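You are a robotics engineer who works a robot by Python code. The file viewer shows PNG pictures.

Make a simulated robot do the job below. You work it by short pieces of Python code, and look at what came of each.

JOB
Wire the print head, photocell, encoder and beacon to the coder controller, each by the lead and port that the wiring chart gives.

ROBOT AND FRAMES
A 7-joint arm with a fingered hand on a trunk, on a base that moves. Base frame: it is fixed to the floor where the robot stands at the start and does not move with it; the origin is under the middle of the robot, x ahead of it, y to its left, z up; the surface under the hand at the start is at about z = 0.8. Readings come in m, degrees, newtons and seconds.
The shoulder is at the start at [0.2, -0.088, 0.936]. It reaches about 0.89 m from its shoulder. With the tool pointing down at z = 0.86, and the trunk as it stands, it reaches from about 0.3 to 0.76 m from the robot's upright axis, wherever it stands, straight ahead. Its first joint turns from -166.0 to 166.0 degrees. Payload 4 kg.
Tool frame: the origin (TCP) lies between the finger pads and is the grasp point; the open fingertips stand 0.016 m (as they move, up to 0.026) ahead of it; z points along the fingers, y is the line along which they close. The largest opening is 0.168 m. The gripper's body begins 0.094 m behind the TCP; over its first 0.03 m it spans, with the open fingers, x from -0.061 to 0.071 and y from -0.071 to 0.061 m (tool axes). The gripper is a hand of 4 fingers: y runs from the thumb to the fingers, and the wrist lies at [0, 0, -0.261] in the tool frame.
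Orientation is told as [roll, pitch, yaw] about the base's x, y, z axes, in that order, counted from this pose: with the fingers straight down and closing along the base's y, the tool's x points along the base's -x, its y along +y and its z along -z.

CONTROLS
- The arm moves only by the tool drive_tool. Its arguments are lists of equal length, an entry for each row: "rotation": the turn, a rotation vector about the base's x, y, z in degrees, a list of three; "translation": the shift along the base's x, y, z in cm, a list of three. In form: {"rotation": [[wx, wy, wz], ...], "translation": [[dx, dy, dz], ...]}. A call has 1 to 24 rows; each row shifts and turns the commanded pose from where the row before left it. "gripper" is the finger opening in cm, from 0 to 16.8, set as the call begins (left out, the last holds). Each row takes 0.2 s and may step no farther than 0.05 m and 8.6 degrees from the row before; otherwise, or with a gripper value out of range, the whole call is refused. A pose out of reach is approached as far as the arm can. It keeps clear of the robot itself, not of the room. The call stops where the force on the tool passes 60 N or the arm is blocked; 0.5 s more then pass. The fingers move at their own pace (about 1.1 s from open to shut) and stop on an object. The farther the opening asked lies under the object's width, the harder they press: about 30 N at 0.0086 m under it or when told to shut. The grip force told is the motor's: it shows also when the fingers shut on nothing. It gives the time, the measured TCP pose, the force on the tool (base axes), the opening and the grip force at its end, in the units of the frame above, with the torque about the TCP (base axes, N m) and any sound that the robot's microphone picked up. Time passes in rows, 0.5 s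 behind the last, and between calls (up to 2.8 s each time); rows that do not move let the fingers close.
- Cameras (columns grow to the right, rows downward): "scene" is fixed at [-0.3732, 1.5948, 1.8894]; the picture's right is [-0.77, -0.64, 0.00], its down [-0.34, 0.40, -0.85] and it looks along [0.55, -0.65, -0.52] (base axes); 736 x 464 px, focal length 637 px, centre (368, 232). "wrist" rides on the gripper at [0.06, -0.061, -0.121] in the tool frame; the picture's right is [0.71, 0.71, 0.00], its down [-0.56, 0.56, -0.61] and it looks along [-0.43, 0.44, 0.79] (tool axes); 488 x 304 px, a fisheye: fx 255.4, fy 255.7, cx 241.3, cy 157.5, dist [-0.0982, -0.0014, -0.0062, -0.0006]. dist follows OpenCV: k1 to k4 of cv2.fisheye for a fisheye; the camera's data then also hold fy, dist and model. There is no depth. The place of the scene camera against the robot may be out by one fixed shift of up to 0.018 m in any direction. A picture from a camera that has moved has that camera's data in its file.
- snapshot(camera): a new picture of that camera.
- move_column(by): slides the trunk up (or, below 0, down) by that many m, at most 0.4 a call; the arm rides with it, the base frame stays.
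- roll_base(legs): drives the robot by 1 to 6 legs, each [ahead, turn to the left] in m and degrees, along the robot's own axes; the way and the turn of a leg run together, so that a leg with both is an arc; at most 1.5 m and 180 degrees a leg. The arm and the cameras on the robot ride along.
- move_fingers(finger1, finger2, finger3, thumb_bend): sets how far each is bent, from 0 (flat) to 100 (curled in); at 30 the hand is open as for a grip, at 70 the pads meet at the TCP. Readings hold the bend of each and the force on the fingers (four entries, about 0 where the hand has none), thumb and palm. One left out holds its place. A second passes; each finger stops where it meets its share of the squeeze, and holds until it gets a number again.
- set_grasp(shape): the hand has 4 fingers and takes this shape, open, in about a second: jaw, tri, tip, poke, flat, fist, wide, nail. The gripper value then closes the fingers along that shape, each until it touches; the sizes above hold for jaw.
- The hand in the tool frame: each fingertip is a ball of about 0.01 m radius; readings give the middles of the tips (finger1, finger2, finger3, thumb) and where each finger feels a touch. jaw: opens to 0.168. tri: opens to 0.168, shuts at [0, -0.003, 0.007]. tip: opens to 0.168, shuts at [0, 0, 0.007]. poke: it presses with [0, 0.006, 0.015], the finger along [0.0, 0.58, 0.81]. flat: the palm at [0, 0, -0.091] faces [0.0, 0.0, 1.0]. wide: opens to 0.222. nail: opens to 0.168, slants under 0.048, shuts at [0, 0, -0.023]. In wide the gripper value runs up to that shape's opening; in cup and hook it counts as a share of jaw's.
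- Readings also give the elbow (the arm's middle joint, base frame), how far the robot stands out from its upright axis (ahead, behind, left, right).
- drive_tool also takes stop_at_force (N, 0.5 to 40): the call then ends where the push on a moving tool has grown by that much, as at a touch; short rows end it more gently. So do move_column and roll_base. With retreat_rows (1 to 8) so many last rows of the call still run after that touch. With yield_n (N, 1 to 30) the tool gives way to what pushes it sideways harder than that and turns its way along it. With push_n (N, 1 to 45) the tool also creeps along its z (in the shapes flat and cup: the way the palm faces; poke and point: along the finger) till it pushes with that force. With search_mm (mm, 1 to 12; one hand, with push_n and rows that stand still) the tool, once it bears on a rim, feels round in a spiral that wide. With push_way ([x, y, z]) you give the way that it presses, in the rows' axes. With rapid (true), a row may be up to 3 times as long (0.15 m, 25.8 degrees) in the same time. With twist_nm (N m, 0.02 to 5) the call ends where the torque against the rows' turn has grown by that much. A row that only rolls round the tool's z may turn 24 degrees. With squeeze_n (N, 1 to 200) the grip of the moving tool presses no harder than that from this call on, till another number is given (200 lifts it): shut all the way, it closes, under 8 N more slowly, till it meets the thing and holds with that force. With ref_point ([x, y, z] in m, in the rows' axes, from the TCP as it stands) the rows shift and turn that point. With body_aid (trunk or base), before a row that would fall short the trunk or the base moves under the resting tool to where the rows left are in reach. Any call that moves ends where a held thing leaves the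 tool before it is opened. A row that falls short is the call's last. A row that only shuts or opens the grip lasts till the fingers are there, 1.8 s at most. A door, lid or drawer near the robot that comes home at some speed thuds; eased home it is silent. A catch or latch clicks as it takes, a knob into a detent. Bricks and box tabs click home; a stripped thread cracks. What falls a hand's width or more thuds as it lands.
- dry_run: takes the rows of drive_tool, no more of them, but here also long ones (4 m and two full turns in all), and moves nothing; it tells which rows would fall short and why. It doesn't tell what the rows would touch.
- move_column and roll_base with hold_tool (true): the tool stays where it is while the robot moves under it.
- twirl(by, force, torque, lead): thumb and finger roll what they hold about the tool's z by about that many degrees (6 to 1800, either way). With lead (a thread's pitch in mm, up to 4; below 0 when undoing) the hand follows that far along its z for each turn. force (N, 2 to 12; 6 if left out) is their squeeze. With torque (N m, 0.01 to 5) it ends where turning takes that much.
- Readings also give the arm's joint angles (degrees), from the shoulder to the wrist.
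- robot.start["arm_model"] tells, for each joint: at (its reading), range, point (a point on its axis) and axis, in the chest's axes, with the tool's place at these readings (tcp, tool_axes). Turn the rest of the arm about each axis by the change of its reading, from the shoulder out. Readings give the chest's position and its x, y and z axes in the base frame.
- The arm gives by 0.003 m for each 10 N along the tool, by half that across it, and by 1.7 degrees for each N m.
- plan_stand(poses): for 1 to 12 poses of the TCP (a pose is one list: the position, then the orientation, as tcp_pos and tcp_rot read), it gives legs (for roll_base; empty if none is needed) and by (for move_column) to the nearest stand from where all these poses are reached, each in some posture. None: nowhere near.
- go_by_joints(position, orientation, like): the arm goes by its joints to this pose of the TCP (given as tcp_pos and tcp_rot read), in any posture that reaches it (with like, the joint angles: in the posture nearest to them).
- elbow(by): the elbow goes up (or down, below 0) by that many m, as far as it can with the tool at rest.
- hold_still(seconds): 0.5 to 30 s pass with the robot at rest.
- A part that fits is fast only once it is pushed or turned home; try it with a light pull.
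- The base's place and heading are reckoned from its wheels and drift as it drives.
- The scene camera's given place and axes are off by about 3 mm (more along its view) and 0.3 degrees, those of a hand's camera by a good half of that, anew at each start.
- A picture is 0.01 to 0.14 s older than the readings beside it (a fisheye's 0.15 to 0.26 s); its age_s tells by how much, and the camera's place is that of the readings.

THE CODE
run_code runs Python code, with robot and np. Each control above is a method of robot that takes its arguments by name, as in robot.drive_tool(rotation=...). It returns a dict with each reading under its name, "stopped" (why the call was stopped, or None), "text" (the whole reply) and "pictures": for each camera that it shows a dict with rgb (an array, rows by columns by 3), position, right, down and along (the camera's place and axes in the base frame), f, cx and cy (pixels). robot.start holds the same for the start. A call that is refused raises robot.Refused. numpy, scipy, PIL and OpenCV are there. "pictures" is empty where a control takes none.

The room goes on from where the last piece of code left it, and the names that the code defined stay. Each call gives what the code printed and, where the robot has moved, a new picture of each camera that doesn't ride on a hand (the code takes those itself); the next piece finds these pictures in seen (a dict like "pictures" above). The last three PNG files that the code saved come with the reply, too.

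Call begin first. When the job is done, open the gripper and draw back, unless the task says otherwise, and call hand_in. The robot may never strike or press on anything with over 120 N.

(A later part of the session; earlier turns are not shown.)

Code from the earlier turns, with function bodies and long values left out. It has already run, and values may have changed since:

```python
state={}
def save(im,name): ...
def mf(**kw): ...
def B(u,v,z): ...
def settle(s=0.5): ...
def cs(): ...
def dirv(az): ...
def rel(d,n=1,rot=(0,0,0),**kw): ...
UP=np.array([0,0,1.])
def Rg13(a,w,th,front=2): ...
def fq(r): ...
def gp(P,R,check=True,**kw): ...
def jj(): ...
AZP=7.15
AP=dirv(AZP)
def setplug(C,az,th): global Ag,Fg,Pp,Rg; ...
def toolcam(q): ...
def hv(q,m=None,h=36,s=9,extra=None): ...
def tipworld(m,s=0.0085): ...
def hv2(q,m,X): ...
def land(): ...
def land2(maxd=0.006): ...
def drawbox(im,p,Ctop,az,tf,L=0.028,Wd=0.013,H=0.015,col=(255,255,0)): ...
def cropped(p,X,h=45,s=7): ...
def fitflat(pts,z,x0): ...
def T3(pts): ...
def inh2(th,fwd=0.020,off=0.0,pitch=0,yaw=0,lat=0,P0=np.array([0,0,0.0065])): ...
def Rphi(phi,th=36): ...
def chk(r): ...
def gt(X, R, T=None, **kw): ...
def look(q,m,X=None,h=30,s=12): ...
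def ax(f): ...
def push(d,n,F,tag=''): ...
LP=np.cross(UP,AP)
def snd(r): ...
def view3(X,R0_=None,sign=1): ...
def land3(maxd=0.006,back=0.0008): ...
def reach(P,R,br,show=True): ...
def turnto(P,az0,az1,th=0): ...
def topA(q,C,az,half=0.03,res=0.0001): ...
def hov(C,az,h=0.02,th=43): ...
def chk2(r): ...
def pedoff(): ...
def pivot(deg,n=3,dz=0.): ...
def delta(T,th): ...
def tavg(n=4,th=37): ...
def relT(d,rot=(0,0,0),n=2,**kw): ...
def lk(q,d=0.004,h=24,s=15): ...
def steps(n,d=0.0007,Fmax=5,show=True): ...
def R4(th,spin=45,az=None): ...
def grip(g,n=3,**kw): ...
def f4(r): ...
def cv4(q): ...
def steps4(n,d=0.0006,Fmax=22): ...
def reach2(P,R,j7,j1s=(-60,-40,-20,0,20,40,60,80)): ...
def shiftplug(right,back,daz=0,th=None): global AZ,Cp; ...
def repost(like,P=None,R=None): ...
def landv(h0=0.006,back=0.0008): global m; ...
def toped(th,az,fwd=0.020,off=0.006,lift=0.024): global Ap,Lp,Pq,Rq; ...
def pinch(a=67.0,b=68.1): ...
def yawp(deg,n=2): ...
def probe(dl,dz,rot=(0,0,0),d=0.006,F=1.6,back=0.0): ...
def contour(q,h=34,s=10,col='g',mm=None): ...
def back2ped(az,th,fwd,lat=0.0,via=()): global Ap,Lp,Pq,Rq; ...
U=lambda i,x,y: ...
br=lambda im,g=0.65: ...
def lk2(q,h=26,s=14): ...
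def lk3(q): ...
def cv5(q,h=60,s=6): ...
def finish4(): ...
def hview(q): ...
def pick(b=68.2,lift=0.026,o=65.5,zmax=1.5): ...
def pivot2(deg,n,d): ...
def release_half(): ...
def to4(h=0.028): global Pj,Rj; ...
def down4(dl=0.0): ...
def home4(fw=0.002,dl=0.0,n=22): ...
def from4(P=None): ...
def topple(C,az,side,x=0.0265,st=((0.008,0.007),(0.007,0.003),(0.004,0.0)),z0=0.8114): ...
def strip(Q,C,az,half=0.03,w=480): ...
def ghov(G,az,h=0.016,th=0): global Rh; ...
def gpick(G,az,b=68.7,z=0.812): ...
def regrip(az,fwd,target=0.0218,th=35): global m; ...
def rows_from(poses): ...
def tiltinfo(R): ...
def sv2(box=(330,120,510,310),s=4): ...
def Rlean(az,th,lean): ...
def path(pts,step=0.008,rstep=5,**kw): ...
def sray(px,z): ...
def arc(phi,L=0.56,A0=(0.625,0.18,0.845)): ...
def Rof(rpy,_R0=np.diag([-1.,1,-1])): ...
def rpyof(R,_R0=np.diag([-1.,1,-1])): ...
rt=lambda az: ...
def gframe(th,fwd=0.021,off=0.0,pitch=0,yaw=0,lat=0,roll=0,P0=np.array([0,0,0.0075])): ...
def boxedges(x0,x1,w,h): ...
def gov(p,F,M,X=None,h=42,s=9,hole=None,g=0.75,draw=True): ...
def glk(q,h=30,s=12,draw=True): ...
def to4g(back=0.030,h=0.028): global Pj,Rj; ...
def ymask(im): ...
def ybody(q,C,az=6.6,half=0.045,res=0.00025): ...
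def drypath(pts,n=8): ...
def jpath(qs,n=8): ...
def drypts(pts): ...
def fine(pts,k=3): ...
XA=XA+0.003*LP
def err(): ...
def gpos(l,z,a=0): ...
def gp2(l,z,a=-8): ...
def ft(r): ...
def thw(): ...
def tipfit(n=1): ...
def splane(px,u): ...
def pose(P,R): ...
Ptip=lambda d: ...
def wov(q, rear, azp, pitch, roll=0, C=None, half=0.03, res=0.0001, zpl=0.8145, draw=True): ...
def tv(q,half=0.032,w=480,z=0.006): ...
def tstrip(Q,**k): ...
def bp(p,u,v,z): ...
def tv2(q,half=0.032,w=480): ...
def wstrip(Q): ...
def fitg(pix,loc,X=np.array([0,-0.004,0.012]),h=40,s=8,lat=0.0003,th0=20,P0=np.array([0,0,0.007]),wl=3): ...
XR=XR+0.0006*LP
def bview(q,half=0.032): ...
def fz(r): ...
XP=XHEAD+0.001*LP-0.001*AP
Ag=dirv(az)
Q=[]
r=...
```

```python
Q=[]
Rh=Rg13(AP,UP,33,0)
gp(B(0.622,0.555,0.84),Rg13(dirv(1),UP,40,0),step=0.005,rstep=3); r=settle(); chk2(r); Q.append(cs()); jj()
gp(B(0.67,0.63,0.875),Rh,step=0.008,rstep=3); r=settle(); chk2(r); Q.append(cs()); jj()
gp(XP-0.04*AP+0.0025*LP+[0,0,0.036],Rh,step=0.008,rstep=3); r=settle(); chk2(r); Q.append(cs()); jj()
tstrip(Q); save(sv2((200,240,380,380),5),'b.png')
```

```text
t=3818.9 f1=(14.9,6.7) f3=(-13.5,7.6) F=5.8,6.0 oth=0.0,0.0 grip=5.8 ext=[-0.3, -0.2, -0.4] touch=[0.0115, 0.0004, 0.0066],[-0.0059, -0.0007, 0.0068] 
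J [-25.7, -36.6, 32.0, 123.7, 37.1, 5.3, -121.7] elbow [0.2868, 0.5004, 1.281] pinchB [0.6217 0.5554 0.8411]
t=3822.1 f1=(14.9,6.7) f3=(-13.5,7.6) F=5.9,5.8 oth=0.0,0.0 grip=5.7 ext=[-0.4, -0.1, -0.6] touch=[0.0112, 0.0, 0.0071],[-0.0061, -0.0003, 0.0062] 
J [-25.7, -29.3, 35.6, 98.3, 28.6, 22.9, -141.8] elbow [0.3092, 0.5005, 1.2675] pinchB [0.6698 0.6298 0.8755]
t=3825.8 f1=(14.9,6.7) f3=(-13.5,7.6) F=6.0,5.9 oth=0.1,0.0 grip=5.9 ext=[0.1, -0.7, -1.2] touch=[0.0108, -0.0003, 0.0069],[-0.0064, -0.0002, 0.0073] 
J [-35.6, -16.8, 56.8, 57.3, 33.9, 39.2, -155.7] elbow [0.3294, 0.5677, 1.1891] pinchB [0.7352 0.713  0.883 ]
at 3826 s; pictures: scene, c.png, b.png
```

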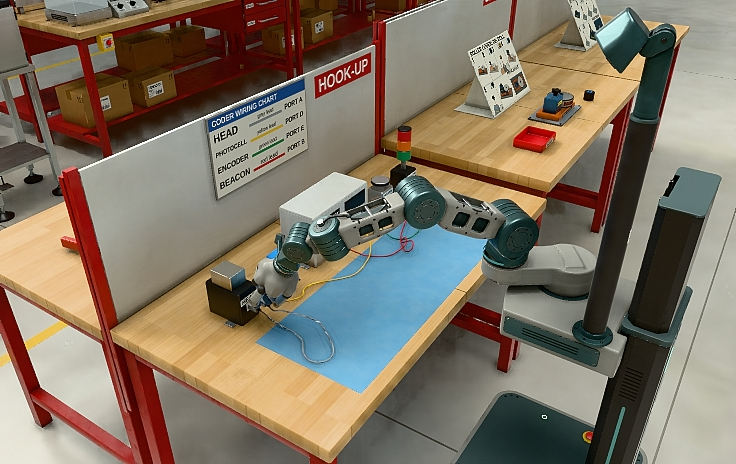

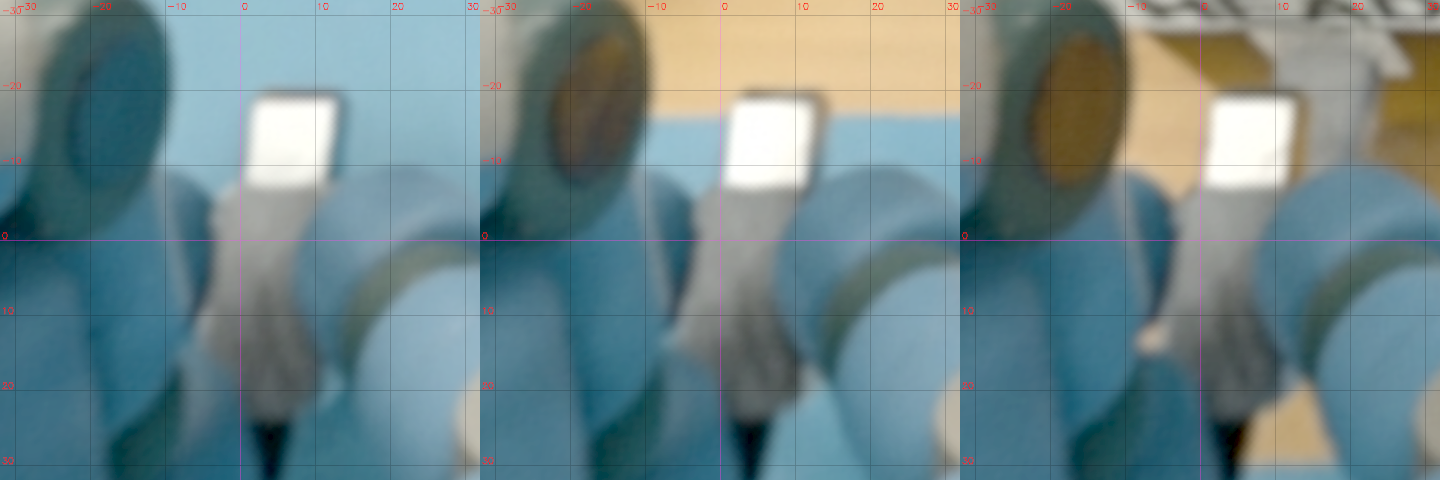

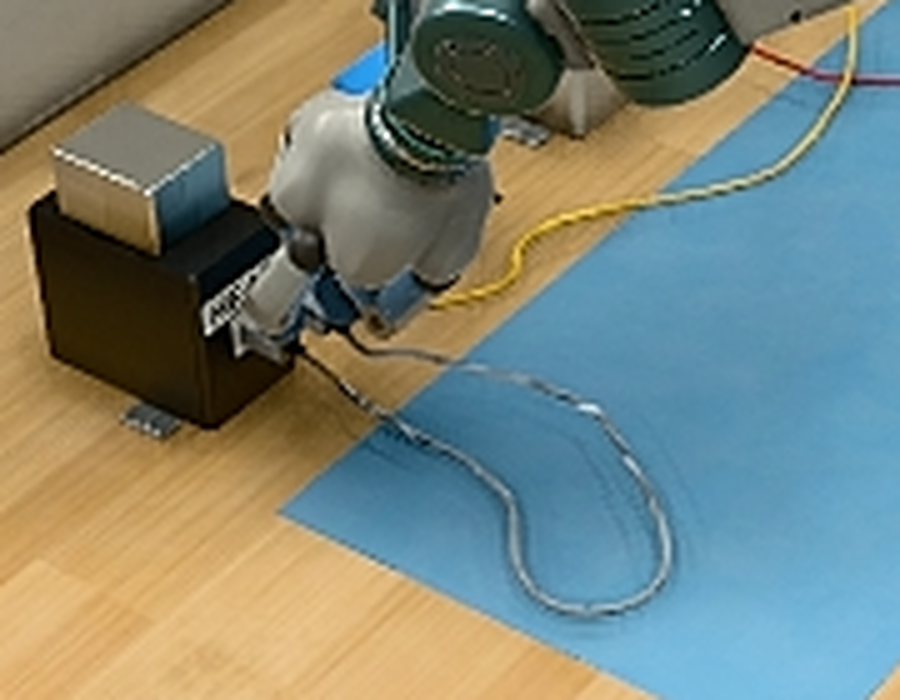

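```python
XR0=XR; XR=XP
gp(XP-0.030*AP+0.0025*LP+[0,0,0.025],Rh,step=0.003); r=settle(); fz(r)
r=rel(0.005*AP,n=6,stop_at_force=1.5); r=settle(); fz(r); q=cs()
save(np.hstack([br(topA(q,XP-0.02*AP+[0,0,0.0065],AZP,0.03)),br(topA(q,XP-0.02*AP+[0,0,0.027],AZP,0.03))]),'c.png')
```

```text
t 3827.9 F 5.9 5.9 0.0 ext [ 0.11 -0.27 -0.08] along -0.1 pos [-30.19   3.65  25.82] tips [[14.9, 6.7], [-13.5, 7.6]] touch [[10.4, 0.1, 6.5], [-5.6, -0.3, 6.6]] []
t 3829.9 F 5.9 5.9 0.1 ext [-0.18 -0.35  0.17] along 0.2 pos [-25.25   2.92  25.32] tips [[14.9, 6.7], [-13.5, 7.6]] touch [[11.3, -0.4, 7.1], [-5.6, -0.6, 6.8]] []
at 3830 s; pictures: scene, c.png
```

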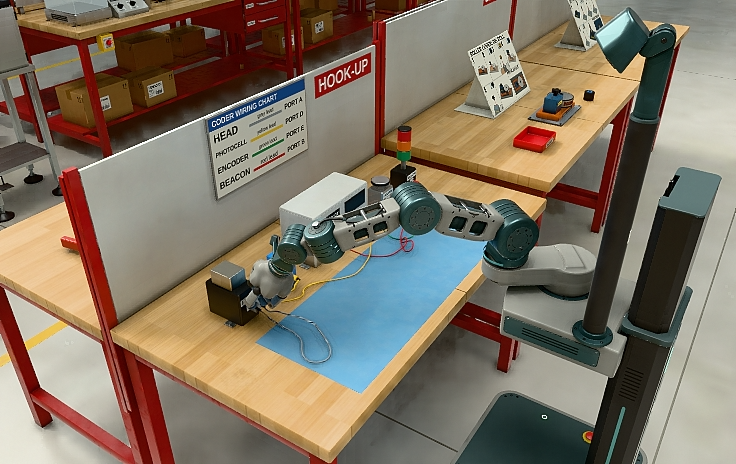

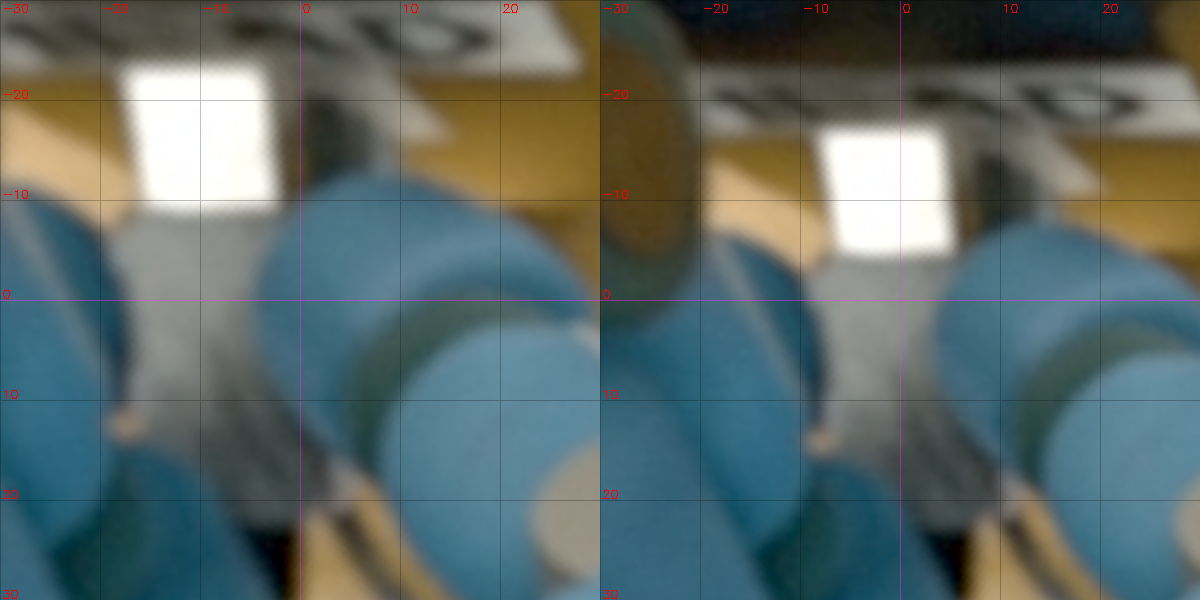

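```python
Q=[]
r=rel([0,0,-0.004],n=4,stop_at_force=2); r=settle(); fz(r); n_=0
for i in range(12):
    r=rel([0,0,-0.0007],n=1); r=settle(); fz(r); n_+=0.7; Q.append(cs())
    if np.linalg.norm(r['mean force'])>2.2 or min(r['finger forces'][0],r['finger forces'][2])<1: break
print(n_); tstrip(Q[-3:])
```

```text
t 3831.5 F 5.9 5.9 0.0 ext [-0.38  0.25 -0.29] along -0.0 pos [-25.54   2.16  22.72] tips [[14.9, 6.7], [-13.5, 7.6]] touch [[11.6, 0.3, 6.8], [-5.4, 0.1, 6.5]] []
t 3832.3 F 6.0 5.9 0.0 ext [-0.12  0.01 -0.39] along -0.3 pos [-25.3    4.05  21.52] tips [[14.9, 6.7], [-13.5, 7.6]] touch [[10.8, -0.3, 7.2], [-5.0, 0.2, 7.3]] []
t 3833.1 F 5.9 5.9 0.0 ext [-0.15  0.11 -0.35] along -0.2 pos [-25.19   4.13  21.32] tips [[14.9, 6.7], [-13.5, 7.6]] touch [[11.5, -0.8, 7.2], [-5.6, 0.0, 6.8]] []
t 3834.1 F 5.9 5.9 0.0 ext [0.46 0.21 0.04] along -0.2 pos [-26.1    3.33  20.42] tips [[14.9, 6.7], [-13.5, 7.6]] touch [[10.6, 0.4, 6.7], [-6.1, -0.1, 7.5]] []
t 3835.3 F 5.9 5.9 0.0 ext [-0.12  0.01 -0.14] along -0.1 pos [-25.76   2.78  19.22] tips [[14.9, 6.7], [-13.5, 7.6]] touch [[11.3, -0.1, 7.4], [-6.1, 0.2, 6.7]] []
t 3836.2 F 6.1 5.9 0.1 ext [-0.59 -0.3   0.8 ] along 1.0 pos [-25.42   2.34  18.72] tips [[14.9, 6.7], [-13.5, 7.6]] touch [[11.0, -0.4, 7.6], [-6.2, 0.4, 7.5]] []
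t 3837.0 F 6.1 6.0 0.0 ext [ 0.14 -0.15  0.86] along 0.6 pos [-25.42   2.33  18.62] tips [[14.9, 6.7], [-13.5, 7.6]] touch [[11.1, 0.0, 6.8], [-6.5, -0.1, 6.8]] []
t 3837.9 F 6.2 6.0 0.1 ext [-0.13 -0.54  1.7 ] along 1.5 pos [-26.67   2.79  17.32] tips [[14.9, 6.7], [-13.5, 7.6]] touch [[11.4, -0.4, 7.1], [-6.4, -0.4, 6.4]] []
t 3838.9 F 6.3 6.0 0.0 ext [-0.08 -0.38  1.73] along 1.5 pos [-26.85   2.91  16.82] tips [[14.9, 6.7], [-13.5, 7.6]] touch [[11.4, 0.2, 6.7], [-5.6, -0.1, 7.5]] []
t 3839.7 F 6.2 6.0 0.0 ext [ 0.19 -0.66  2.13] along 1.7 pos [-27.02   2.43  16.22] tips [[14.9, 6.7], [-13.5, 7.6]] touch [[10.9, 0.1, 6.9], [-5.7, 1.0, 6.4]] []
6.300000000000001
at 3840 s; pictures: scene, c.png
```

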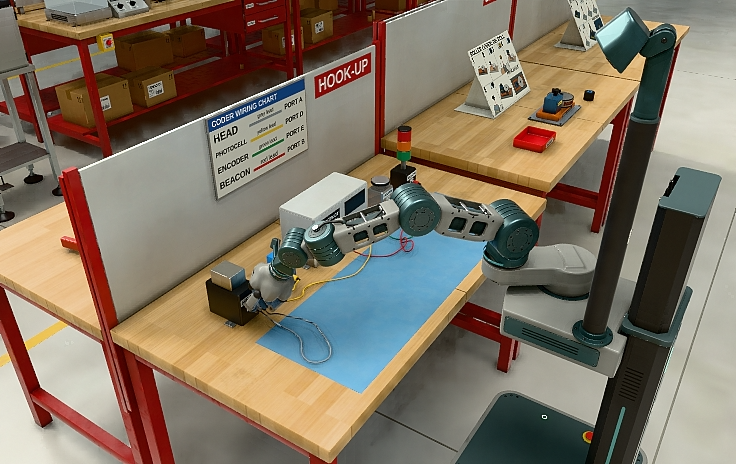

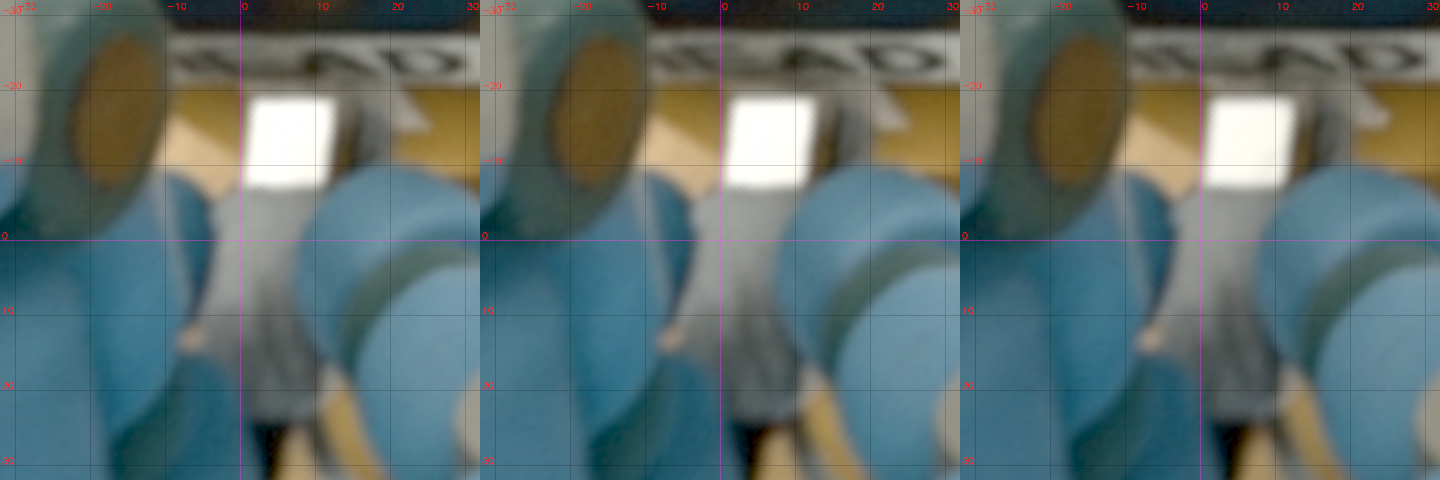

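```python
Q=[]
for i in range(4):
    r=rel(np.array([0,0,-0.0007])+0.0003*AP,n=1); r=settle(); fz(r); n_+=0.7; Q.append(cs())
    if np.linalg.norm(r['mean force'])>5 or min(r['finger forces'][0],r['finger forces'][2])<4: break
print(n_); tstrip(Q[-3:]); save(sv2((232,280,282,325),20),'b.png')
```

```text
t 3840.8 F 6.5 6.1 0.1 ext [ 0.19 -0.62  3.14] along 2.5 pos [-26.66   2.9   16.72] tips [[14.9, 6.7], [-13.5, 7.6]] touch [[12.1, 0.4, 6.8], [-4.8, 0.3, 7.2]] []
t 3841.7 F 6.6 6.2 0.1 ext [-1.06 -0.39  3.16] along 3.2 pos [-25.56   2.75  16.02] tips [[14.9, 6.7], [-13.5, 7.6]] touch [[10.8, -0.6, 6.6], [-5.9, -0.4, 7.3]] []
t 3842.6 F 6.8 6.4 0.1 ext [-0.1  -0.87  4.33] along 3.7 pos [-25.86   2.8   15.62] tips [[14.9, 6.7], [-13.5, 7.6]] touch [[11.6, -0.6, 7.4], [-4.8, -0.2, 7.3]] []
t 3843.5 F 6.9 6.4 0.0 ext [-0.77  0.13  4.23] along 4.0 pos [-24.63   2.94  15.82] tips [[14.9, 6.7], [-13.5, 7.6]] touch [[12.3, 0.2, 6.8], [-5.0, 0.5, 7.0]] []
9.1
at 3844 s; pictures: scene, c.png, b.png
```

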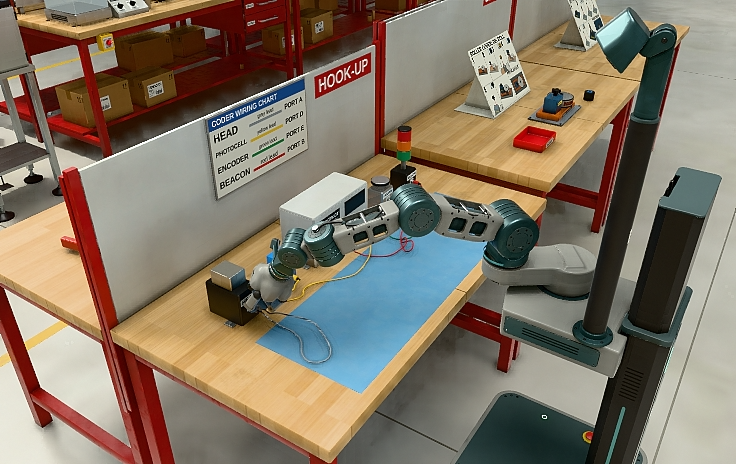

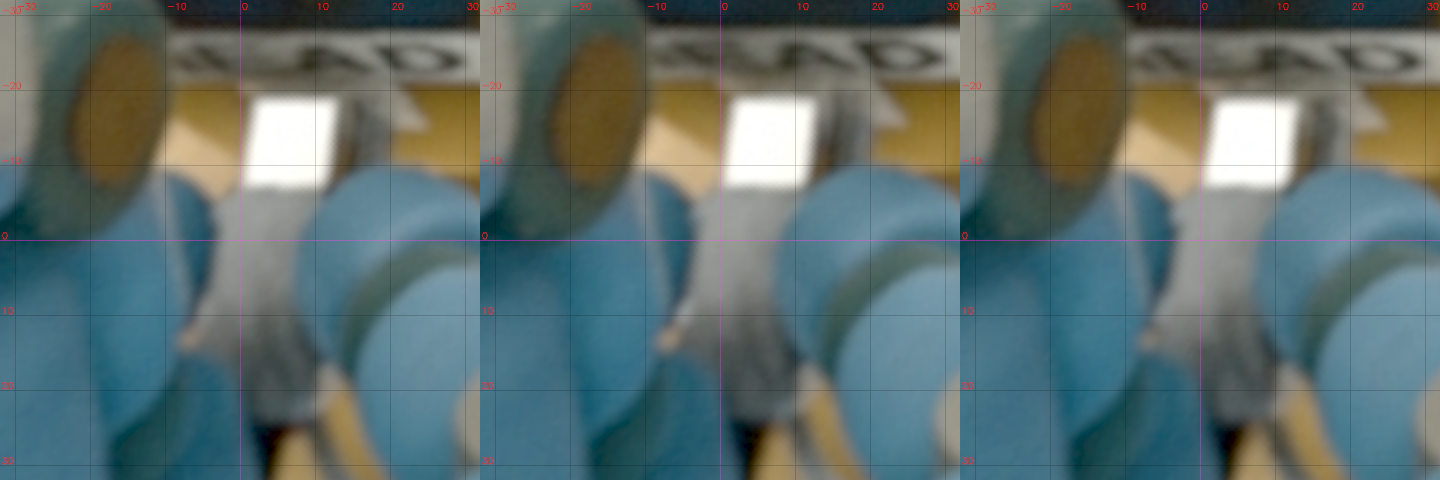

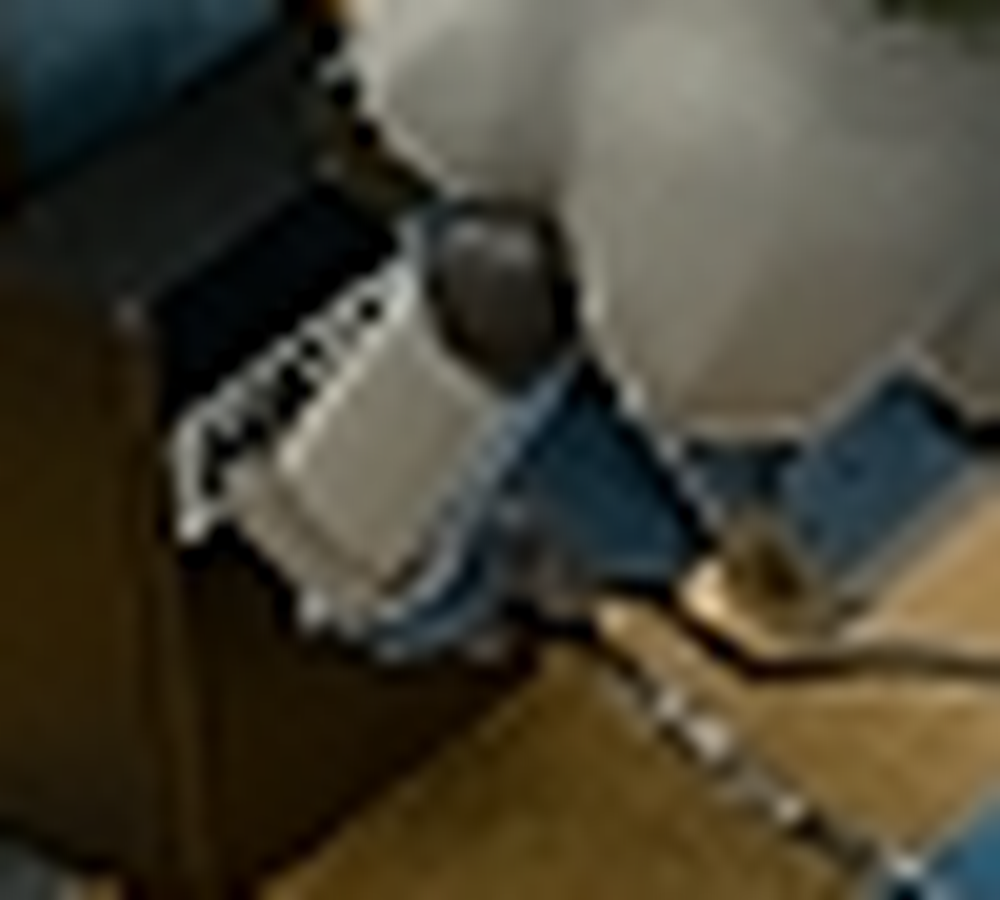

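```python
Q=[cs()]
r=rel([0,0,0],n=3,squeeze_n=4.0); fz(r)
for i in range(3):
    r=settle(); fz(r); Q.append(cs())
tstrip(Q)
```

```text
t 3844.4 F 0.8 0.7 0.0 ext [-0.32 -0.21  1.8 ] along 1.7 pos [-23.7    2.4   13.32] tips [[15.2, 8.6], [-15.0, 6.2]] touch [[11.8, 0.0, 7.4], [-7.1, 0.6, 8.4]] []
t 3844.9 F 0.8 0.6 0.1 ext [0.12 0.06 0.23] along 0.1 pos [-23.79   2.52  13.32] tips [[15.2, 8.6], [-15.0, 6.2]] touch [[11.7, -0.3, 8.1], [-6.3, -0.6, 8.3]] []
t 3845.4 F 0.8 0.7 0.0 ext [-0.15 -0.34  0.63] along 0.6 pos [-23.79   2.52  13.32] tips [[15.2, 8.6], [-15.0, 6.2]] touch [[11.4, 0.1, 8.9], [-5.6, 0.1, 8.3]] []
t 3845.9 F 0.8 0.7 0.1 ext [ 0.08 -0.55  0.36] along 0.3 pos [-23.79   2.52  13.32] tips [[15.2, 8.6], [-15.0, 6.2]] touch [[10.4, 0.3, 8.0], [-6.1, -0.4, 7.1]] []
at 3846 s; pictures: scene, c.png
```

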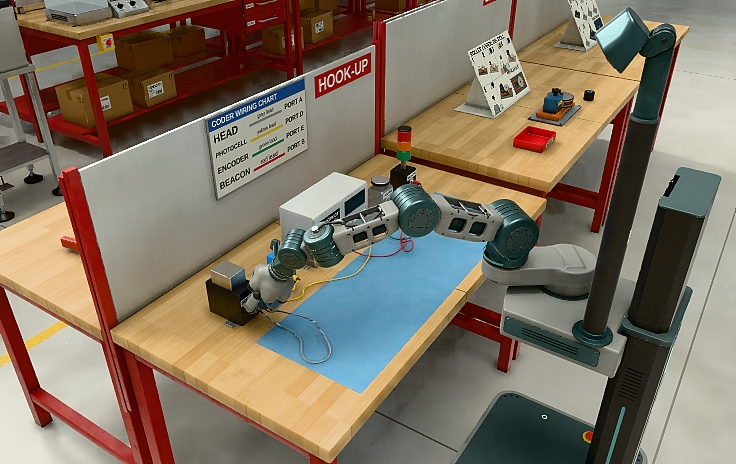

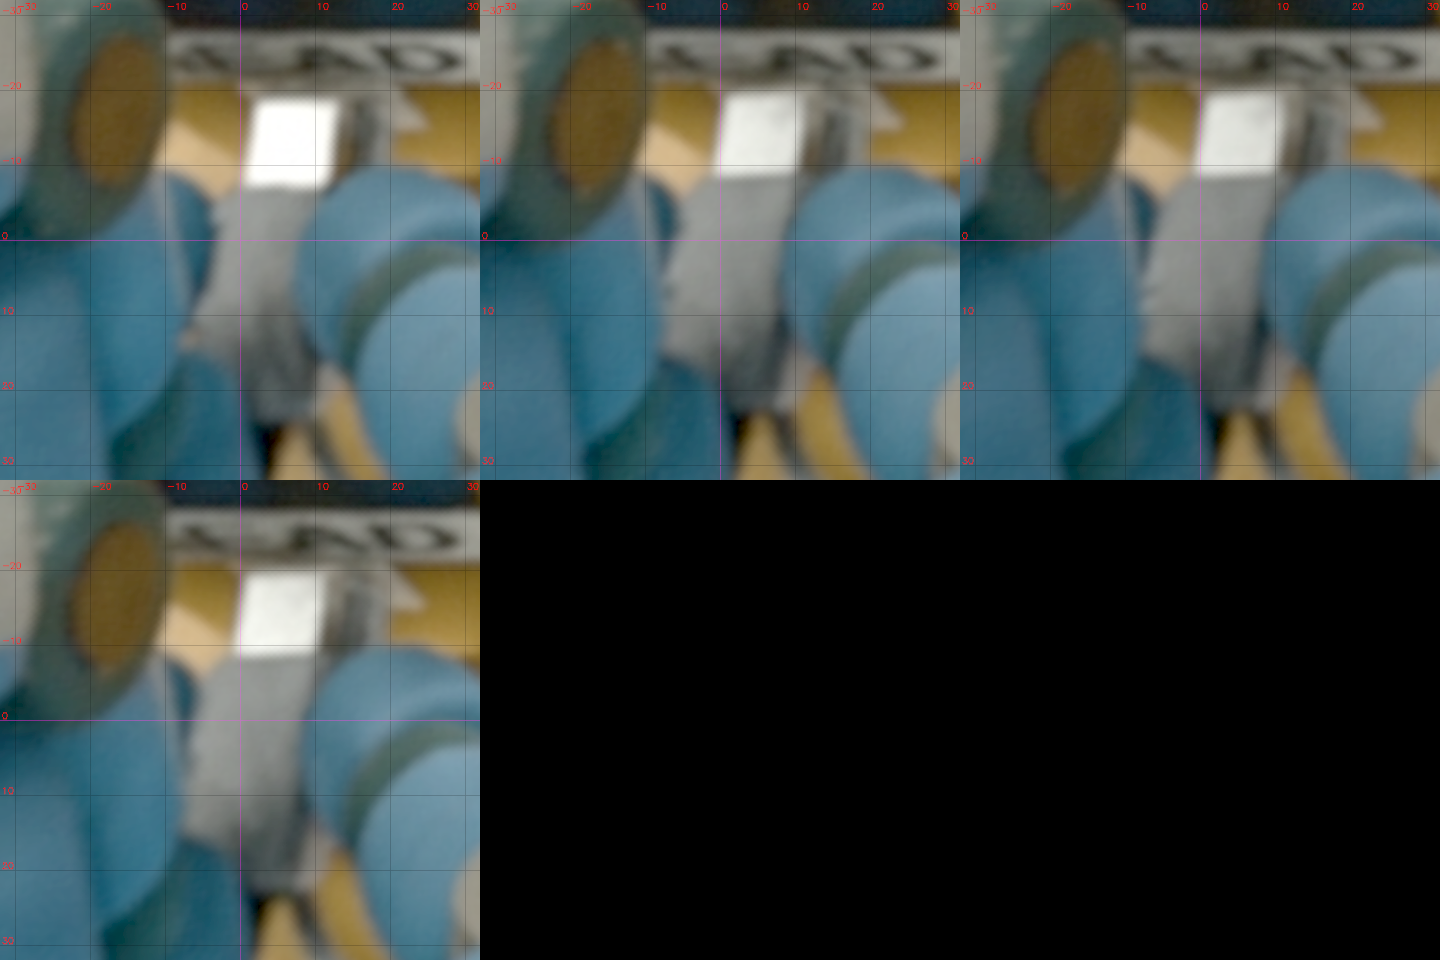

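```python
Q=[]
r=rel([0,0,0],n=3,squeeze_n=200); fz(r)
for i in range(3):
    r=settle(); fz(r)
Q.append(cs()); tstrip(Q)
```

```text
t 3846.6 F 0.4 0.3 0.1 ext [ 0.28 -0.36  0.16] along -0.0 pos [-23.79   2.52  13.22] tips [[15.1, 8.0], [-15.8, 6.2]] touch [[10.6, -0.1, 8.1], [-7.4, 0.3, 6.5]] []
t 3847.1 F 0.6 0.3 0.0 ext [-0.16  0.11  0.17] along 0.2 pos [-23.79   2.52  13.22] tips [[15.1, 8.0], [-15.8, 6.2]] touch [[10.2, 0.1, 7.2], None] []
t 3847.6 F 0.6 0.3 0.0 ext [ 0.02 -0.51 -0.01] along -0.0 pos [-23.79   2.52  13.22] tips [[15.1, 8.0], [-15.8, 6.2]] touch [[10.2, -0.5, 7.8], None] []
t 3848.1 F 0.5 0.4 0.0 ext [ 0.45 -0.37  0.06] along -0.2 pos [-23.79   2.52  13.22] tips [[15.1, 8.0], [-15.8, 6.2]] touch [[10.1, 0.4, 8.5], None] []
at 3848 s; pictures: scene, c.png
```

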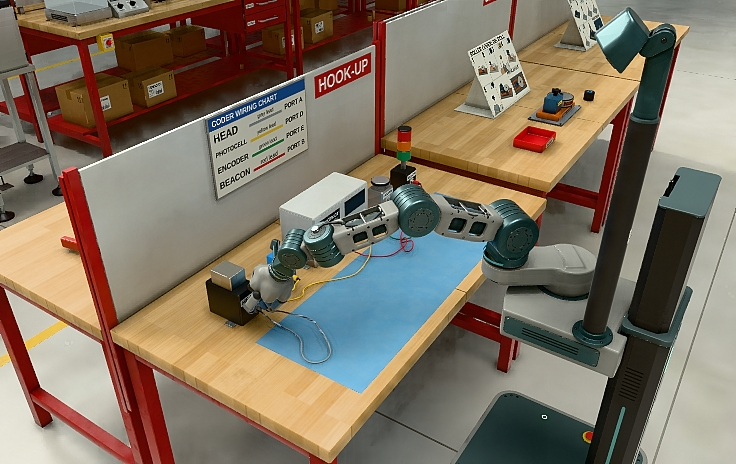

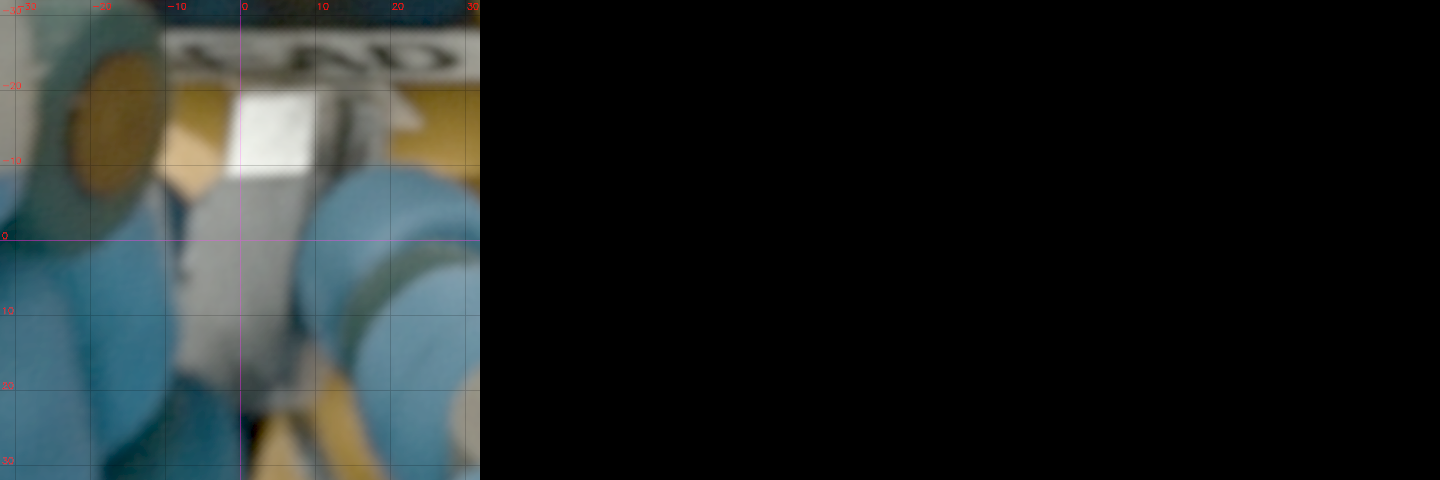

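```python
Q=[]
r=mf(finger1=68.3,finger3=68.3); fq(r)
for i in range(4):
    r=settle(); fz(r)
    if i%2: Q.append(cs())
print(r['bend']); tstrip(Q)
```

```text
t=3849.1 f1=(14.9,6.6) f3=(-14.1,6.1) F=4.1,4.1 oth=0.0,0.0 grip=3.5 ext=[-0.6, 0.0, -0.1] touch=[0.0107, -0.0004, 0.0068],[-0.0064, 0.0002, 0.0066] 
t 3849.7 F 4.0 4.0 0.0 ext [-0.15 -0.12  0.4 ] along 0.4 pos [-23.87   2.65  13.32] tips [[15.7, 7.8], [-13.7, 5.5]] touch [[10.9, -0.4, 6.8], [-6.1, 0.0, 7.5]] []
t 3850.2 F 4.1 4.1 0.0 ext [-0.46  0.27  0.29] along 0.5 pos [-23.87   2.65  13.32] tips [[15.5, 9.0], [-13.7, 5.5]] touch [[10.5, -0.6, 6.7], [-6.4, 0.5, 7.6]] []
t 3850.7 F 4.1 4.2 0.1 ext [-0.61  0.01  0.21] along 0.5 pos [-23.87   2.65  13.32] tips [[15.5, 9.0], [-13.7, 5.5]] touch [[10.1, -0.1, 7.1], [-5.4, -0.5, 6.9]] []
t 3851.2 F 4.2 4.0 0.1 ext [0.22 0.16 0.52] along 0.3 pos [-23.87   2.65  13.22] tips [[15.5, 9.0], [-13.7, 5.5]] touch [[11.1, -0.6, 7.5], [-5.9, -0.5, 7.1]] []
[67.0, 100.0, 68.0, 99.0]
at 3851 s; pictures: scene, c.png
```

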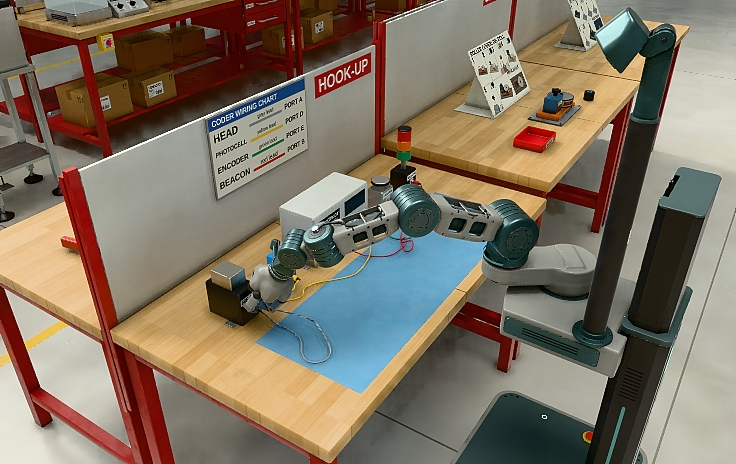

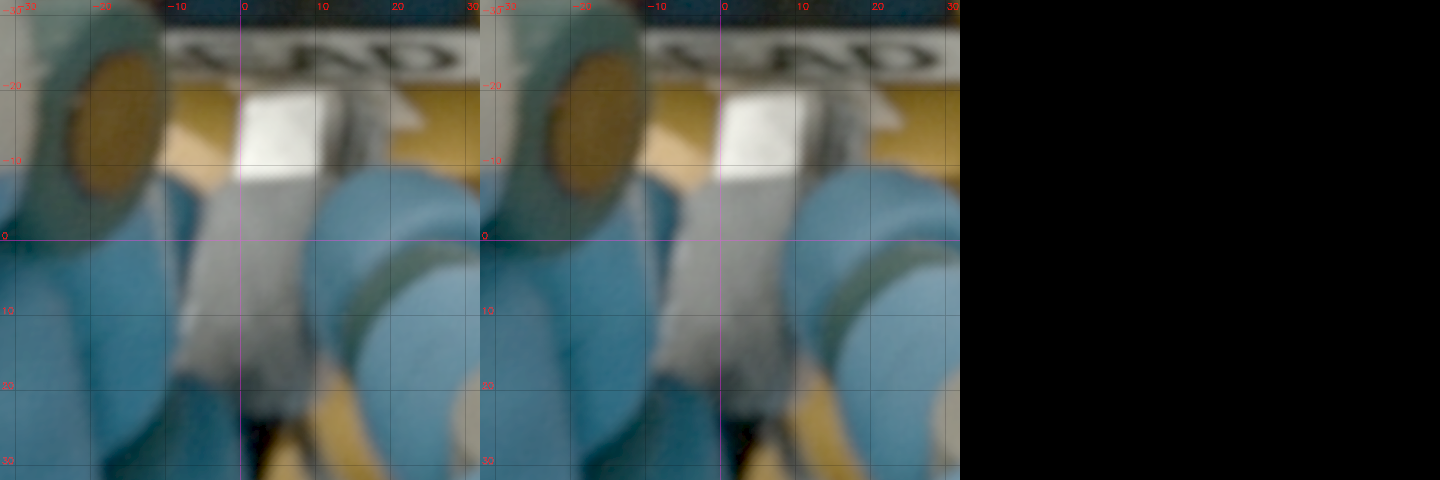

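```python
Q=[]
r=mf(finger1=69.0,finger3=69.0); fq(r)
for i in range(3):
    r=settle(); fz(r)
Q.append(cs())
if min(r['finger forces'][0],r['finger forces'][2])>3:
    r=rel(np.array([0,0,0.003])-0.001*AP,n=3); r=settle(); fz(r); Q.append(cs())
tstrip(Q)
```

```text
t=3852.1 f1=(12.5,9.1) f3=(-14.3,9.2) F=7.3,6.9 oth=0.0,0.1 grip=7.5 ext=[-0.1, -1.4, 2.0] touch=[0.0089, 0.0005, 0.0092],[-0.0079, 0.0003, 0.0097] 
t 3852.6 F 7.3 6.8 0.0 ext [-0.64 -0.43  2.68] along 2.6 pos [-24.67   3.45  13.82] tips [[12.5, 9.1], [-14.3, 9.2]] touch [[9.1, -0.1, 8.3], [-8.0, 0.0, 8.7]] []
t 3853.1 F 7.2 6.9 0.0 ext [-0.38 -0.44  2.43] along 2.2 pos [-24.67   3.45  13.82] tips [[12.5, 9.1], [-14.3, 9.2]] touch [[9.3, 0.1, 8.9], [-7.1, -0.3, 9.1]] []
t 3853.6 F 7.2 7.0 0.0 ext [-0.89 -0.46  2.34] along 2.4 pos [-24.67   3.45  13.82] tips [[12.5, 9.1], [-14.3, 9.2]] touch [[8.9, 0.0, 8.8], [-8.2, -0.4, 8.7]] []
t 3855.0 F 6.4 6.4 0.0 ext [-0.17  0.35 -0.4 ] along -0.2 pos [-25.59   3.27  15.13] tips [[12.5, 9.1], [-14.3, 9.2]] touch [[8.9, -0.1, 8.7], [-8.4, -0.4, 9.2]] []
at 3855 s; pictures: scene, c.png
```

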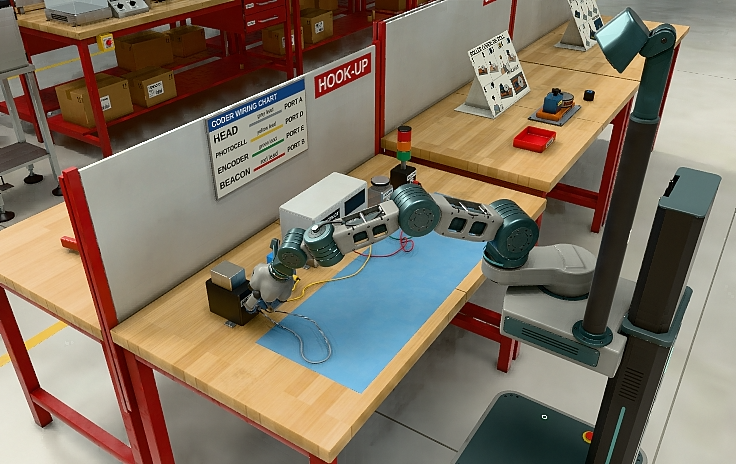

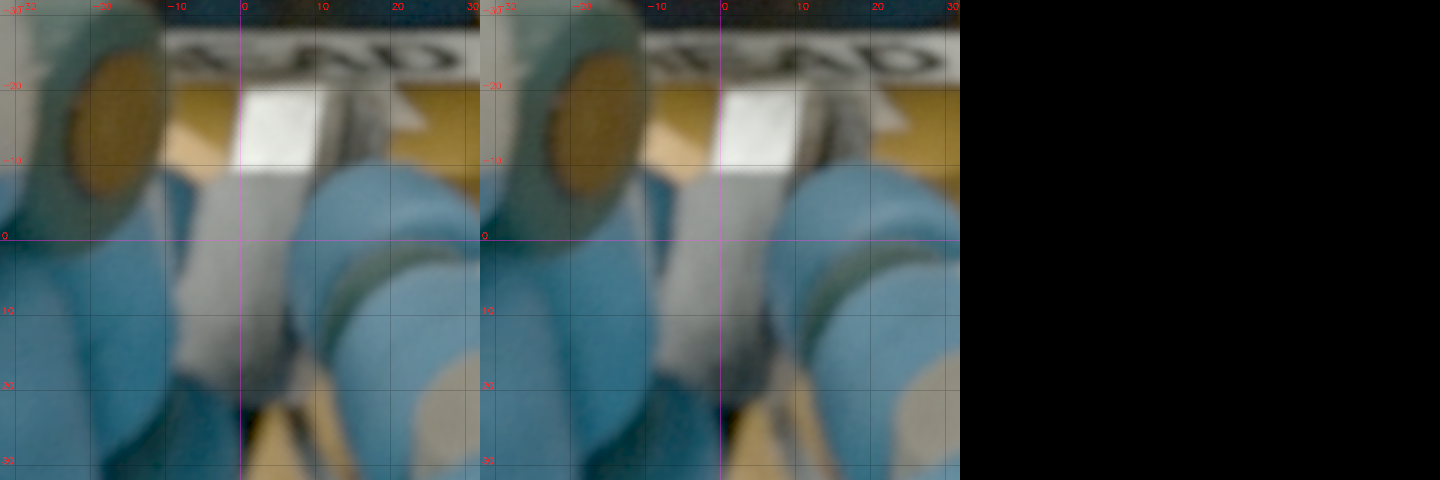

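```python
r=rel(np.array([0,0,0.012])-0.003*AP,n=4); r=rel(np.array([0,0,0.008])-0.028*AP,n=4); r=settle(); chk2(r); q0=cs()
gp(B(0.665,0.62,0.88),Rh,step=0.01); chk2(state['r'])
gp(B(0.66,0.48,0.872),Rh,step=0.01); chk2(state['r']); jj()
gp(B(0.71,0.40,0.86),Rh,step=0.008); r=settle(); chk2(r); jj(); q=cs()
F_,M_=gframe(33,0.0105,0.0,0,0,-0.0004,0,P0=np.array([0,0,0.009]))
save(np.hstack([gov(toolcam(q),F_,M_,X=np.array([0,-0.004,0.012]),h=40,s=8,draw=d_) for d_ in (True,False)]),'c.png')
save(br(topA(q0,XP-0.02*AP+[0,0,0.0065],AZP,0.03)),'a.png'); save(sv2((220,215,420,360),5),'b.png')
```

```text
t=3858.0 f1=(12.5,9.1) f3=(-14.3,9.2) F=6.4,6.4 oth=0.0,0.0 grip=6.4 ext=[-0.1, -0.4, -0.9] touch=[0.0085, -0.0005, 0.0089],[-0.0085, -0.0003, 0.0088] 
t=3860.5 f1=(12.5,9.1) f3=(-14.3,9.2) F=6.4,6.3 oth=0.0,0.2 grip=6.7 ext=[-0.8, -0.3, 0.6] touch=[0.0091, -0.0002, 0.0091],[-0.0076, 0.0001, 0.0094] 
t=3864.0 f1=(13.1,7.4) f3=(-14.3,9.2) F=6.4,6.4 oth=0.0,0.0 grip=6.3 ext=[-0.2, 0.6, 0.2] touch=[0.009, 0.0001, 0.0086],[-0.0086, -0.0001, 0.0088] 
J [-12.0, -33.9, 19.9, 125.9, 23.4, 8.7, -143.5] elbow [0.3196, 0.4062, 1.3115] pinchB [0.6626 0.4806 0.8744]
t=3867.7 f1=(13.1,7.4) f3=(-14.3,9.2) F=6.3,6.4 oth=0.0,0.1 grip=6.3 ext=[-1.2, -0.5, -0.2] touch=[0.0091, 0.0001, 0.0092],[-0.0074, 0.0006, 0.0089] 
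J [-1.5, -30.6, 22.9, 123.8, 16.8, 4.6, -153.5] elbow [0.3583, 0.3621, 1.2984] pinchB [0.708  0.3992 0.8584]
at 3868 s; pictures: scene, c.png, a.png, b.png
```

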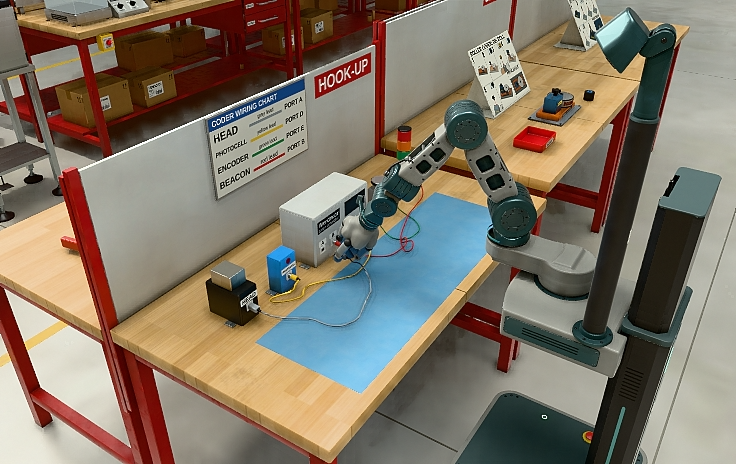

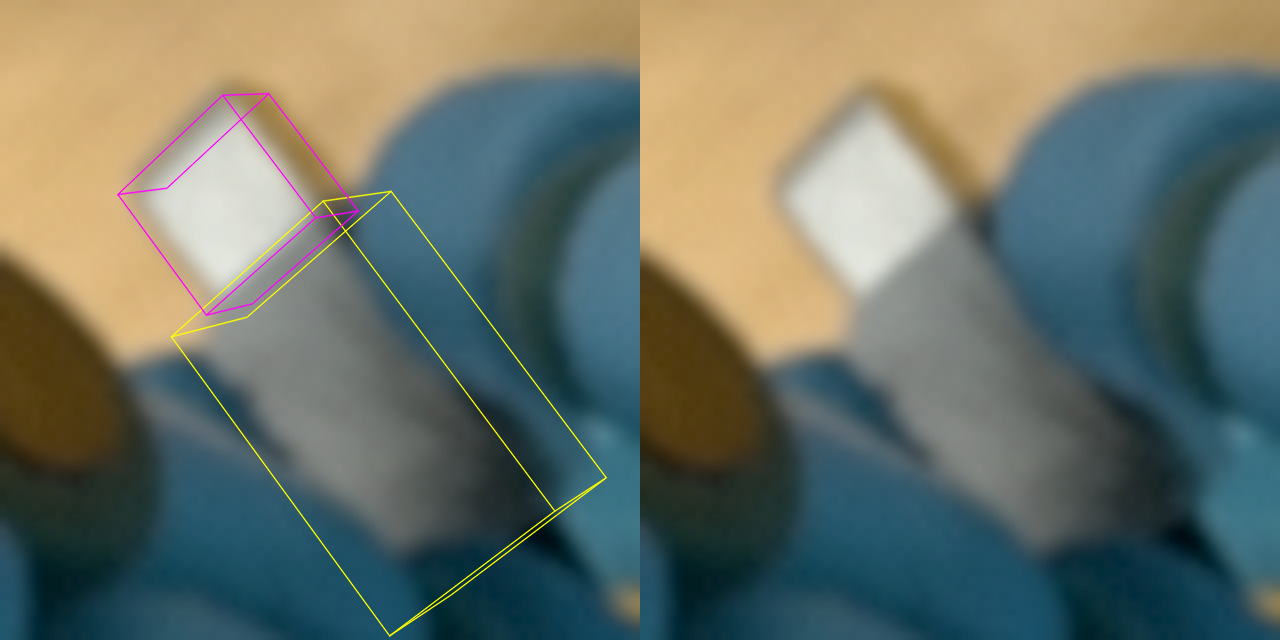

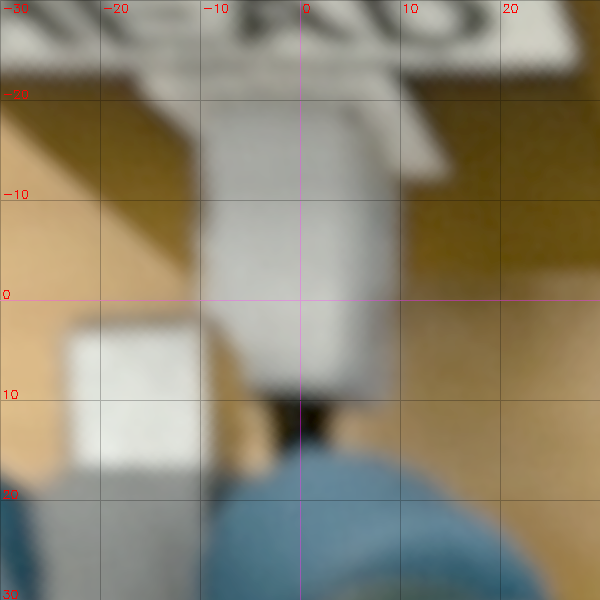

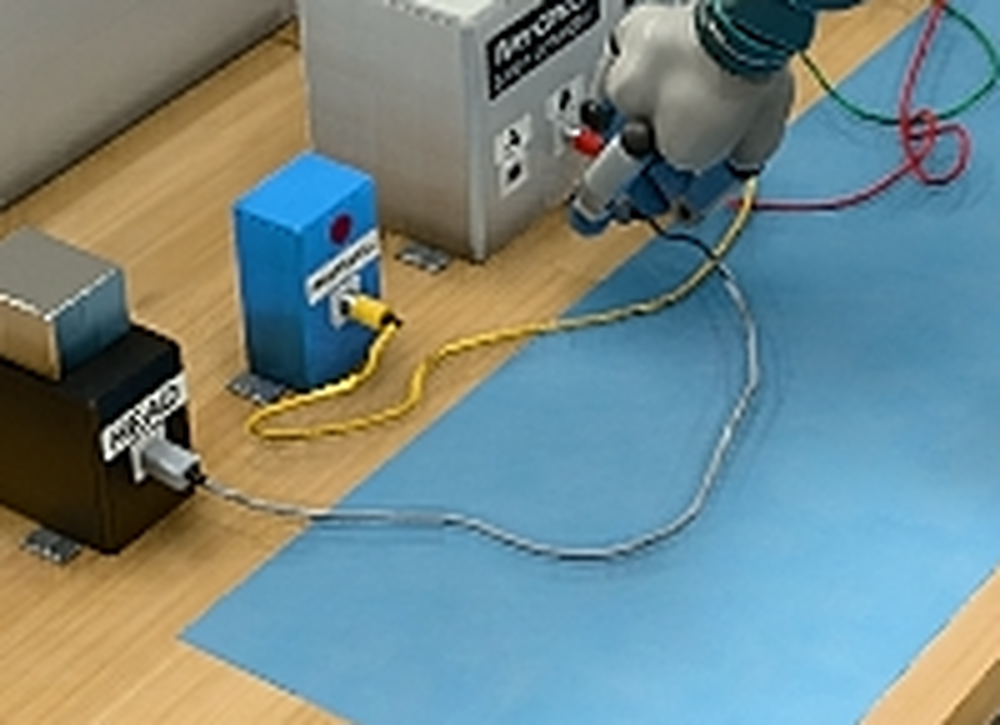

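```python
F_,M_=gframe(33,0.0107,0.0003,0,0,-0.0006,0,P0=np.array([0,0,0.009]))
m=(F_,M_[:,0]); Tt=F_+0.012*M_[:,0]; Ri=np.array([AP,LP,UP]).T@M_.T
XH=XA+np.array([0,0,-0.001])-0.0003*LP; XB=XH
gt(XH-0.025*AP,Ri,step=0.006); r=settle(); chk2(r); qa=cs(); print(err())
gt(XH-0.012*AP,Ri,step=0.003); r=settle(); chk2(r); qb=cs(); print(err()); jj()
ia,d=glk(qa,h=40,s=9); ib,d=glk(qb,h=40,s=9)
save(np.hstack([ia,ib]),'c.png'); save(np.hstack([glk(qa,h=40,s=9,draw=False)[0],glk(qb,h=40,s=9,draw=False)[0]]),'b.png')
```

```text
t=3869.8 f1=(13.1,7.4) f3=(-14.3,9.2) F=6.4,6.4 oth=0.0,0.1 grip=5.8 ext=[-0.9, 0.3, 0.4] touch=[0.0092, 0.0004, 0.0088],[-0.0079, -0.0001, 0.0088] 
[-23.59   1.06   0.6 ]
t=3871.6 f1=(13.1,7.4) f3=(-14.3,9.2) F=6.4,6.4 oth=0.1,0.0 grip=6.5 ext=[-0.4, -0.2, -0.2] touch=[0.0089, 0.0004, 0.0094],[-0.0081, -0.0005, 0.0088] 
[-13.05   0.71   0.4 ]
J [-0.2, -28.4, 29.0, 116.0, 14.8, 4.9, -157.1] elbow [0.3801, 0.3662, 1.2868] pinchB [0.7434 0.3985 0.8496]
at 3872 s; pictures: scene, c.png, b.png
```

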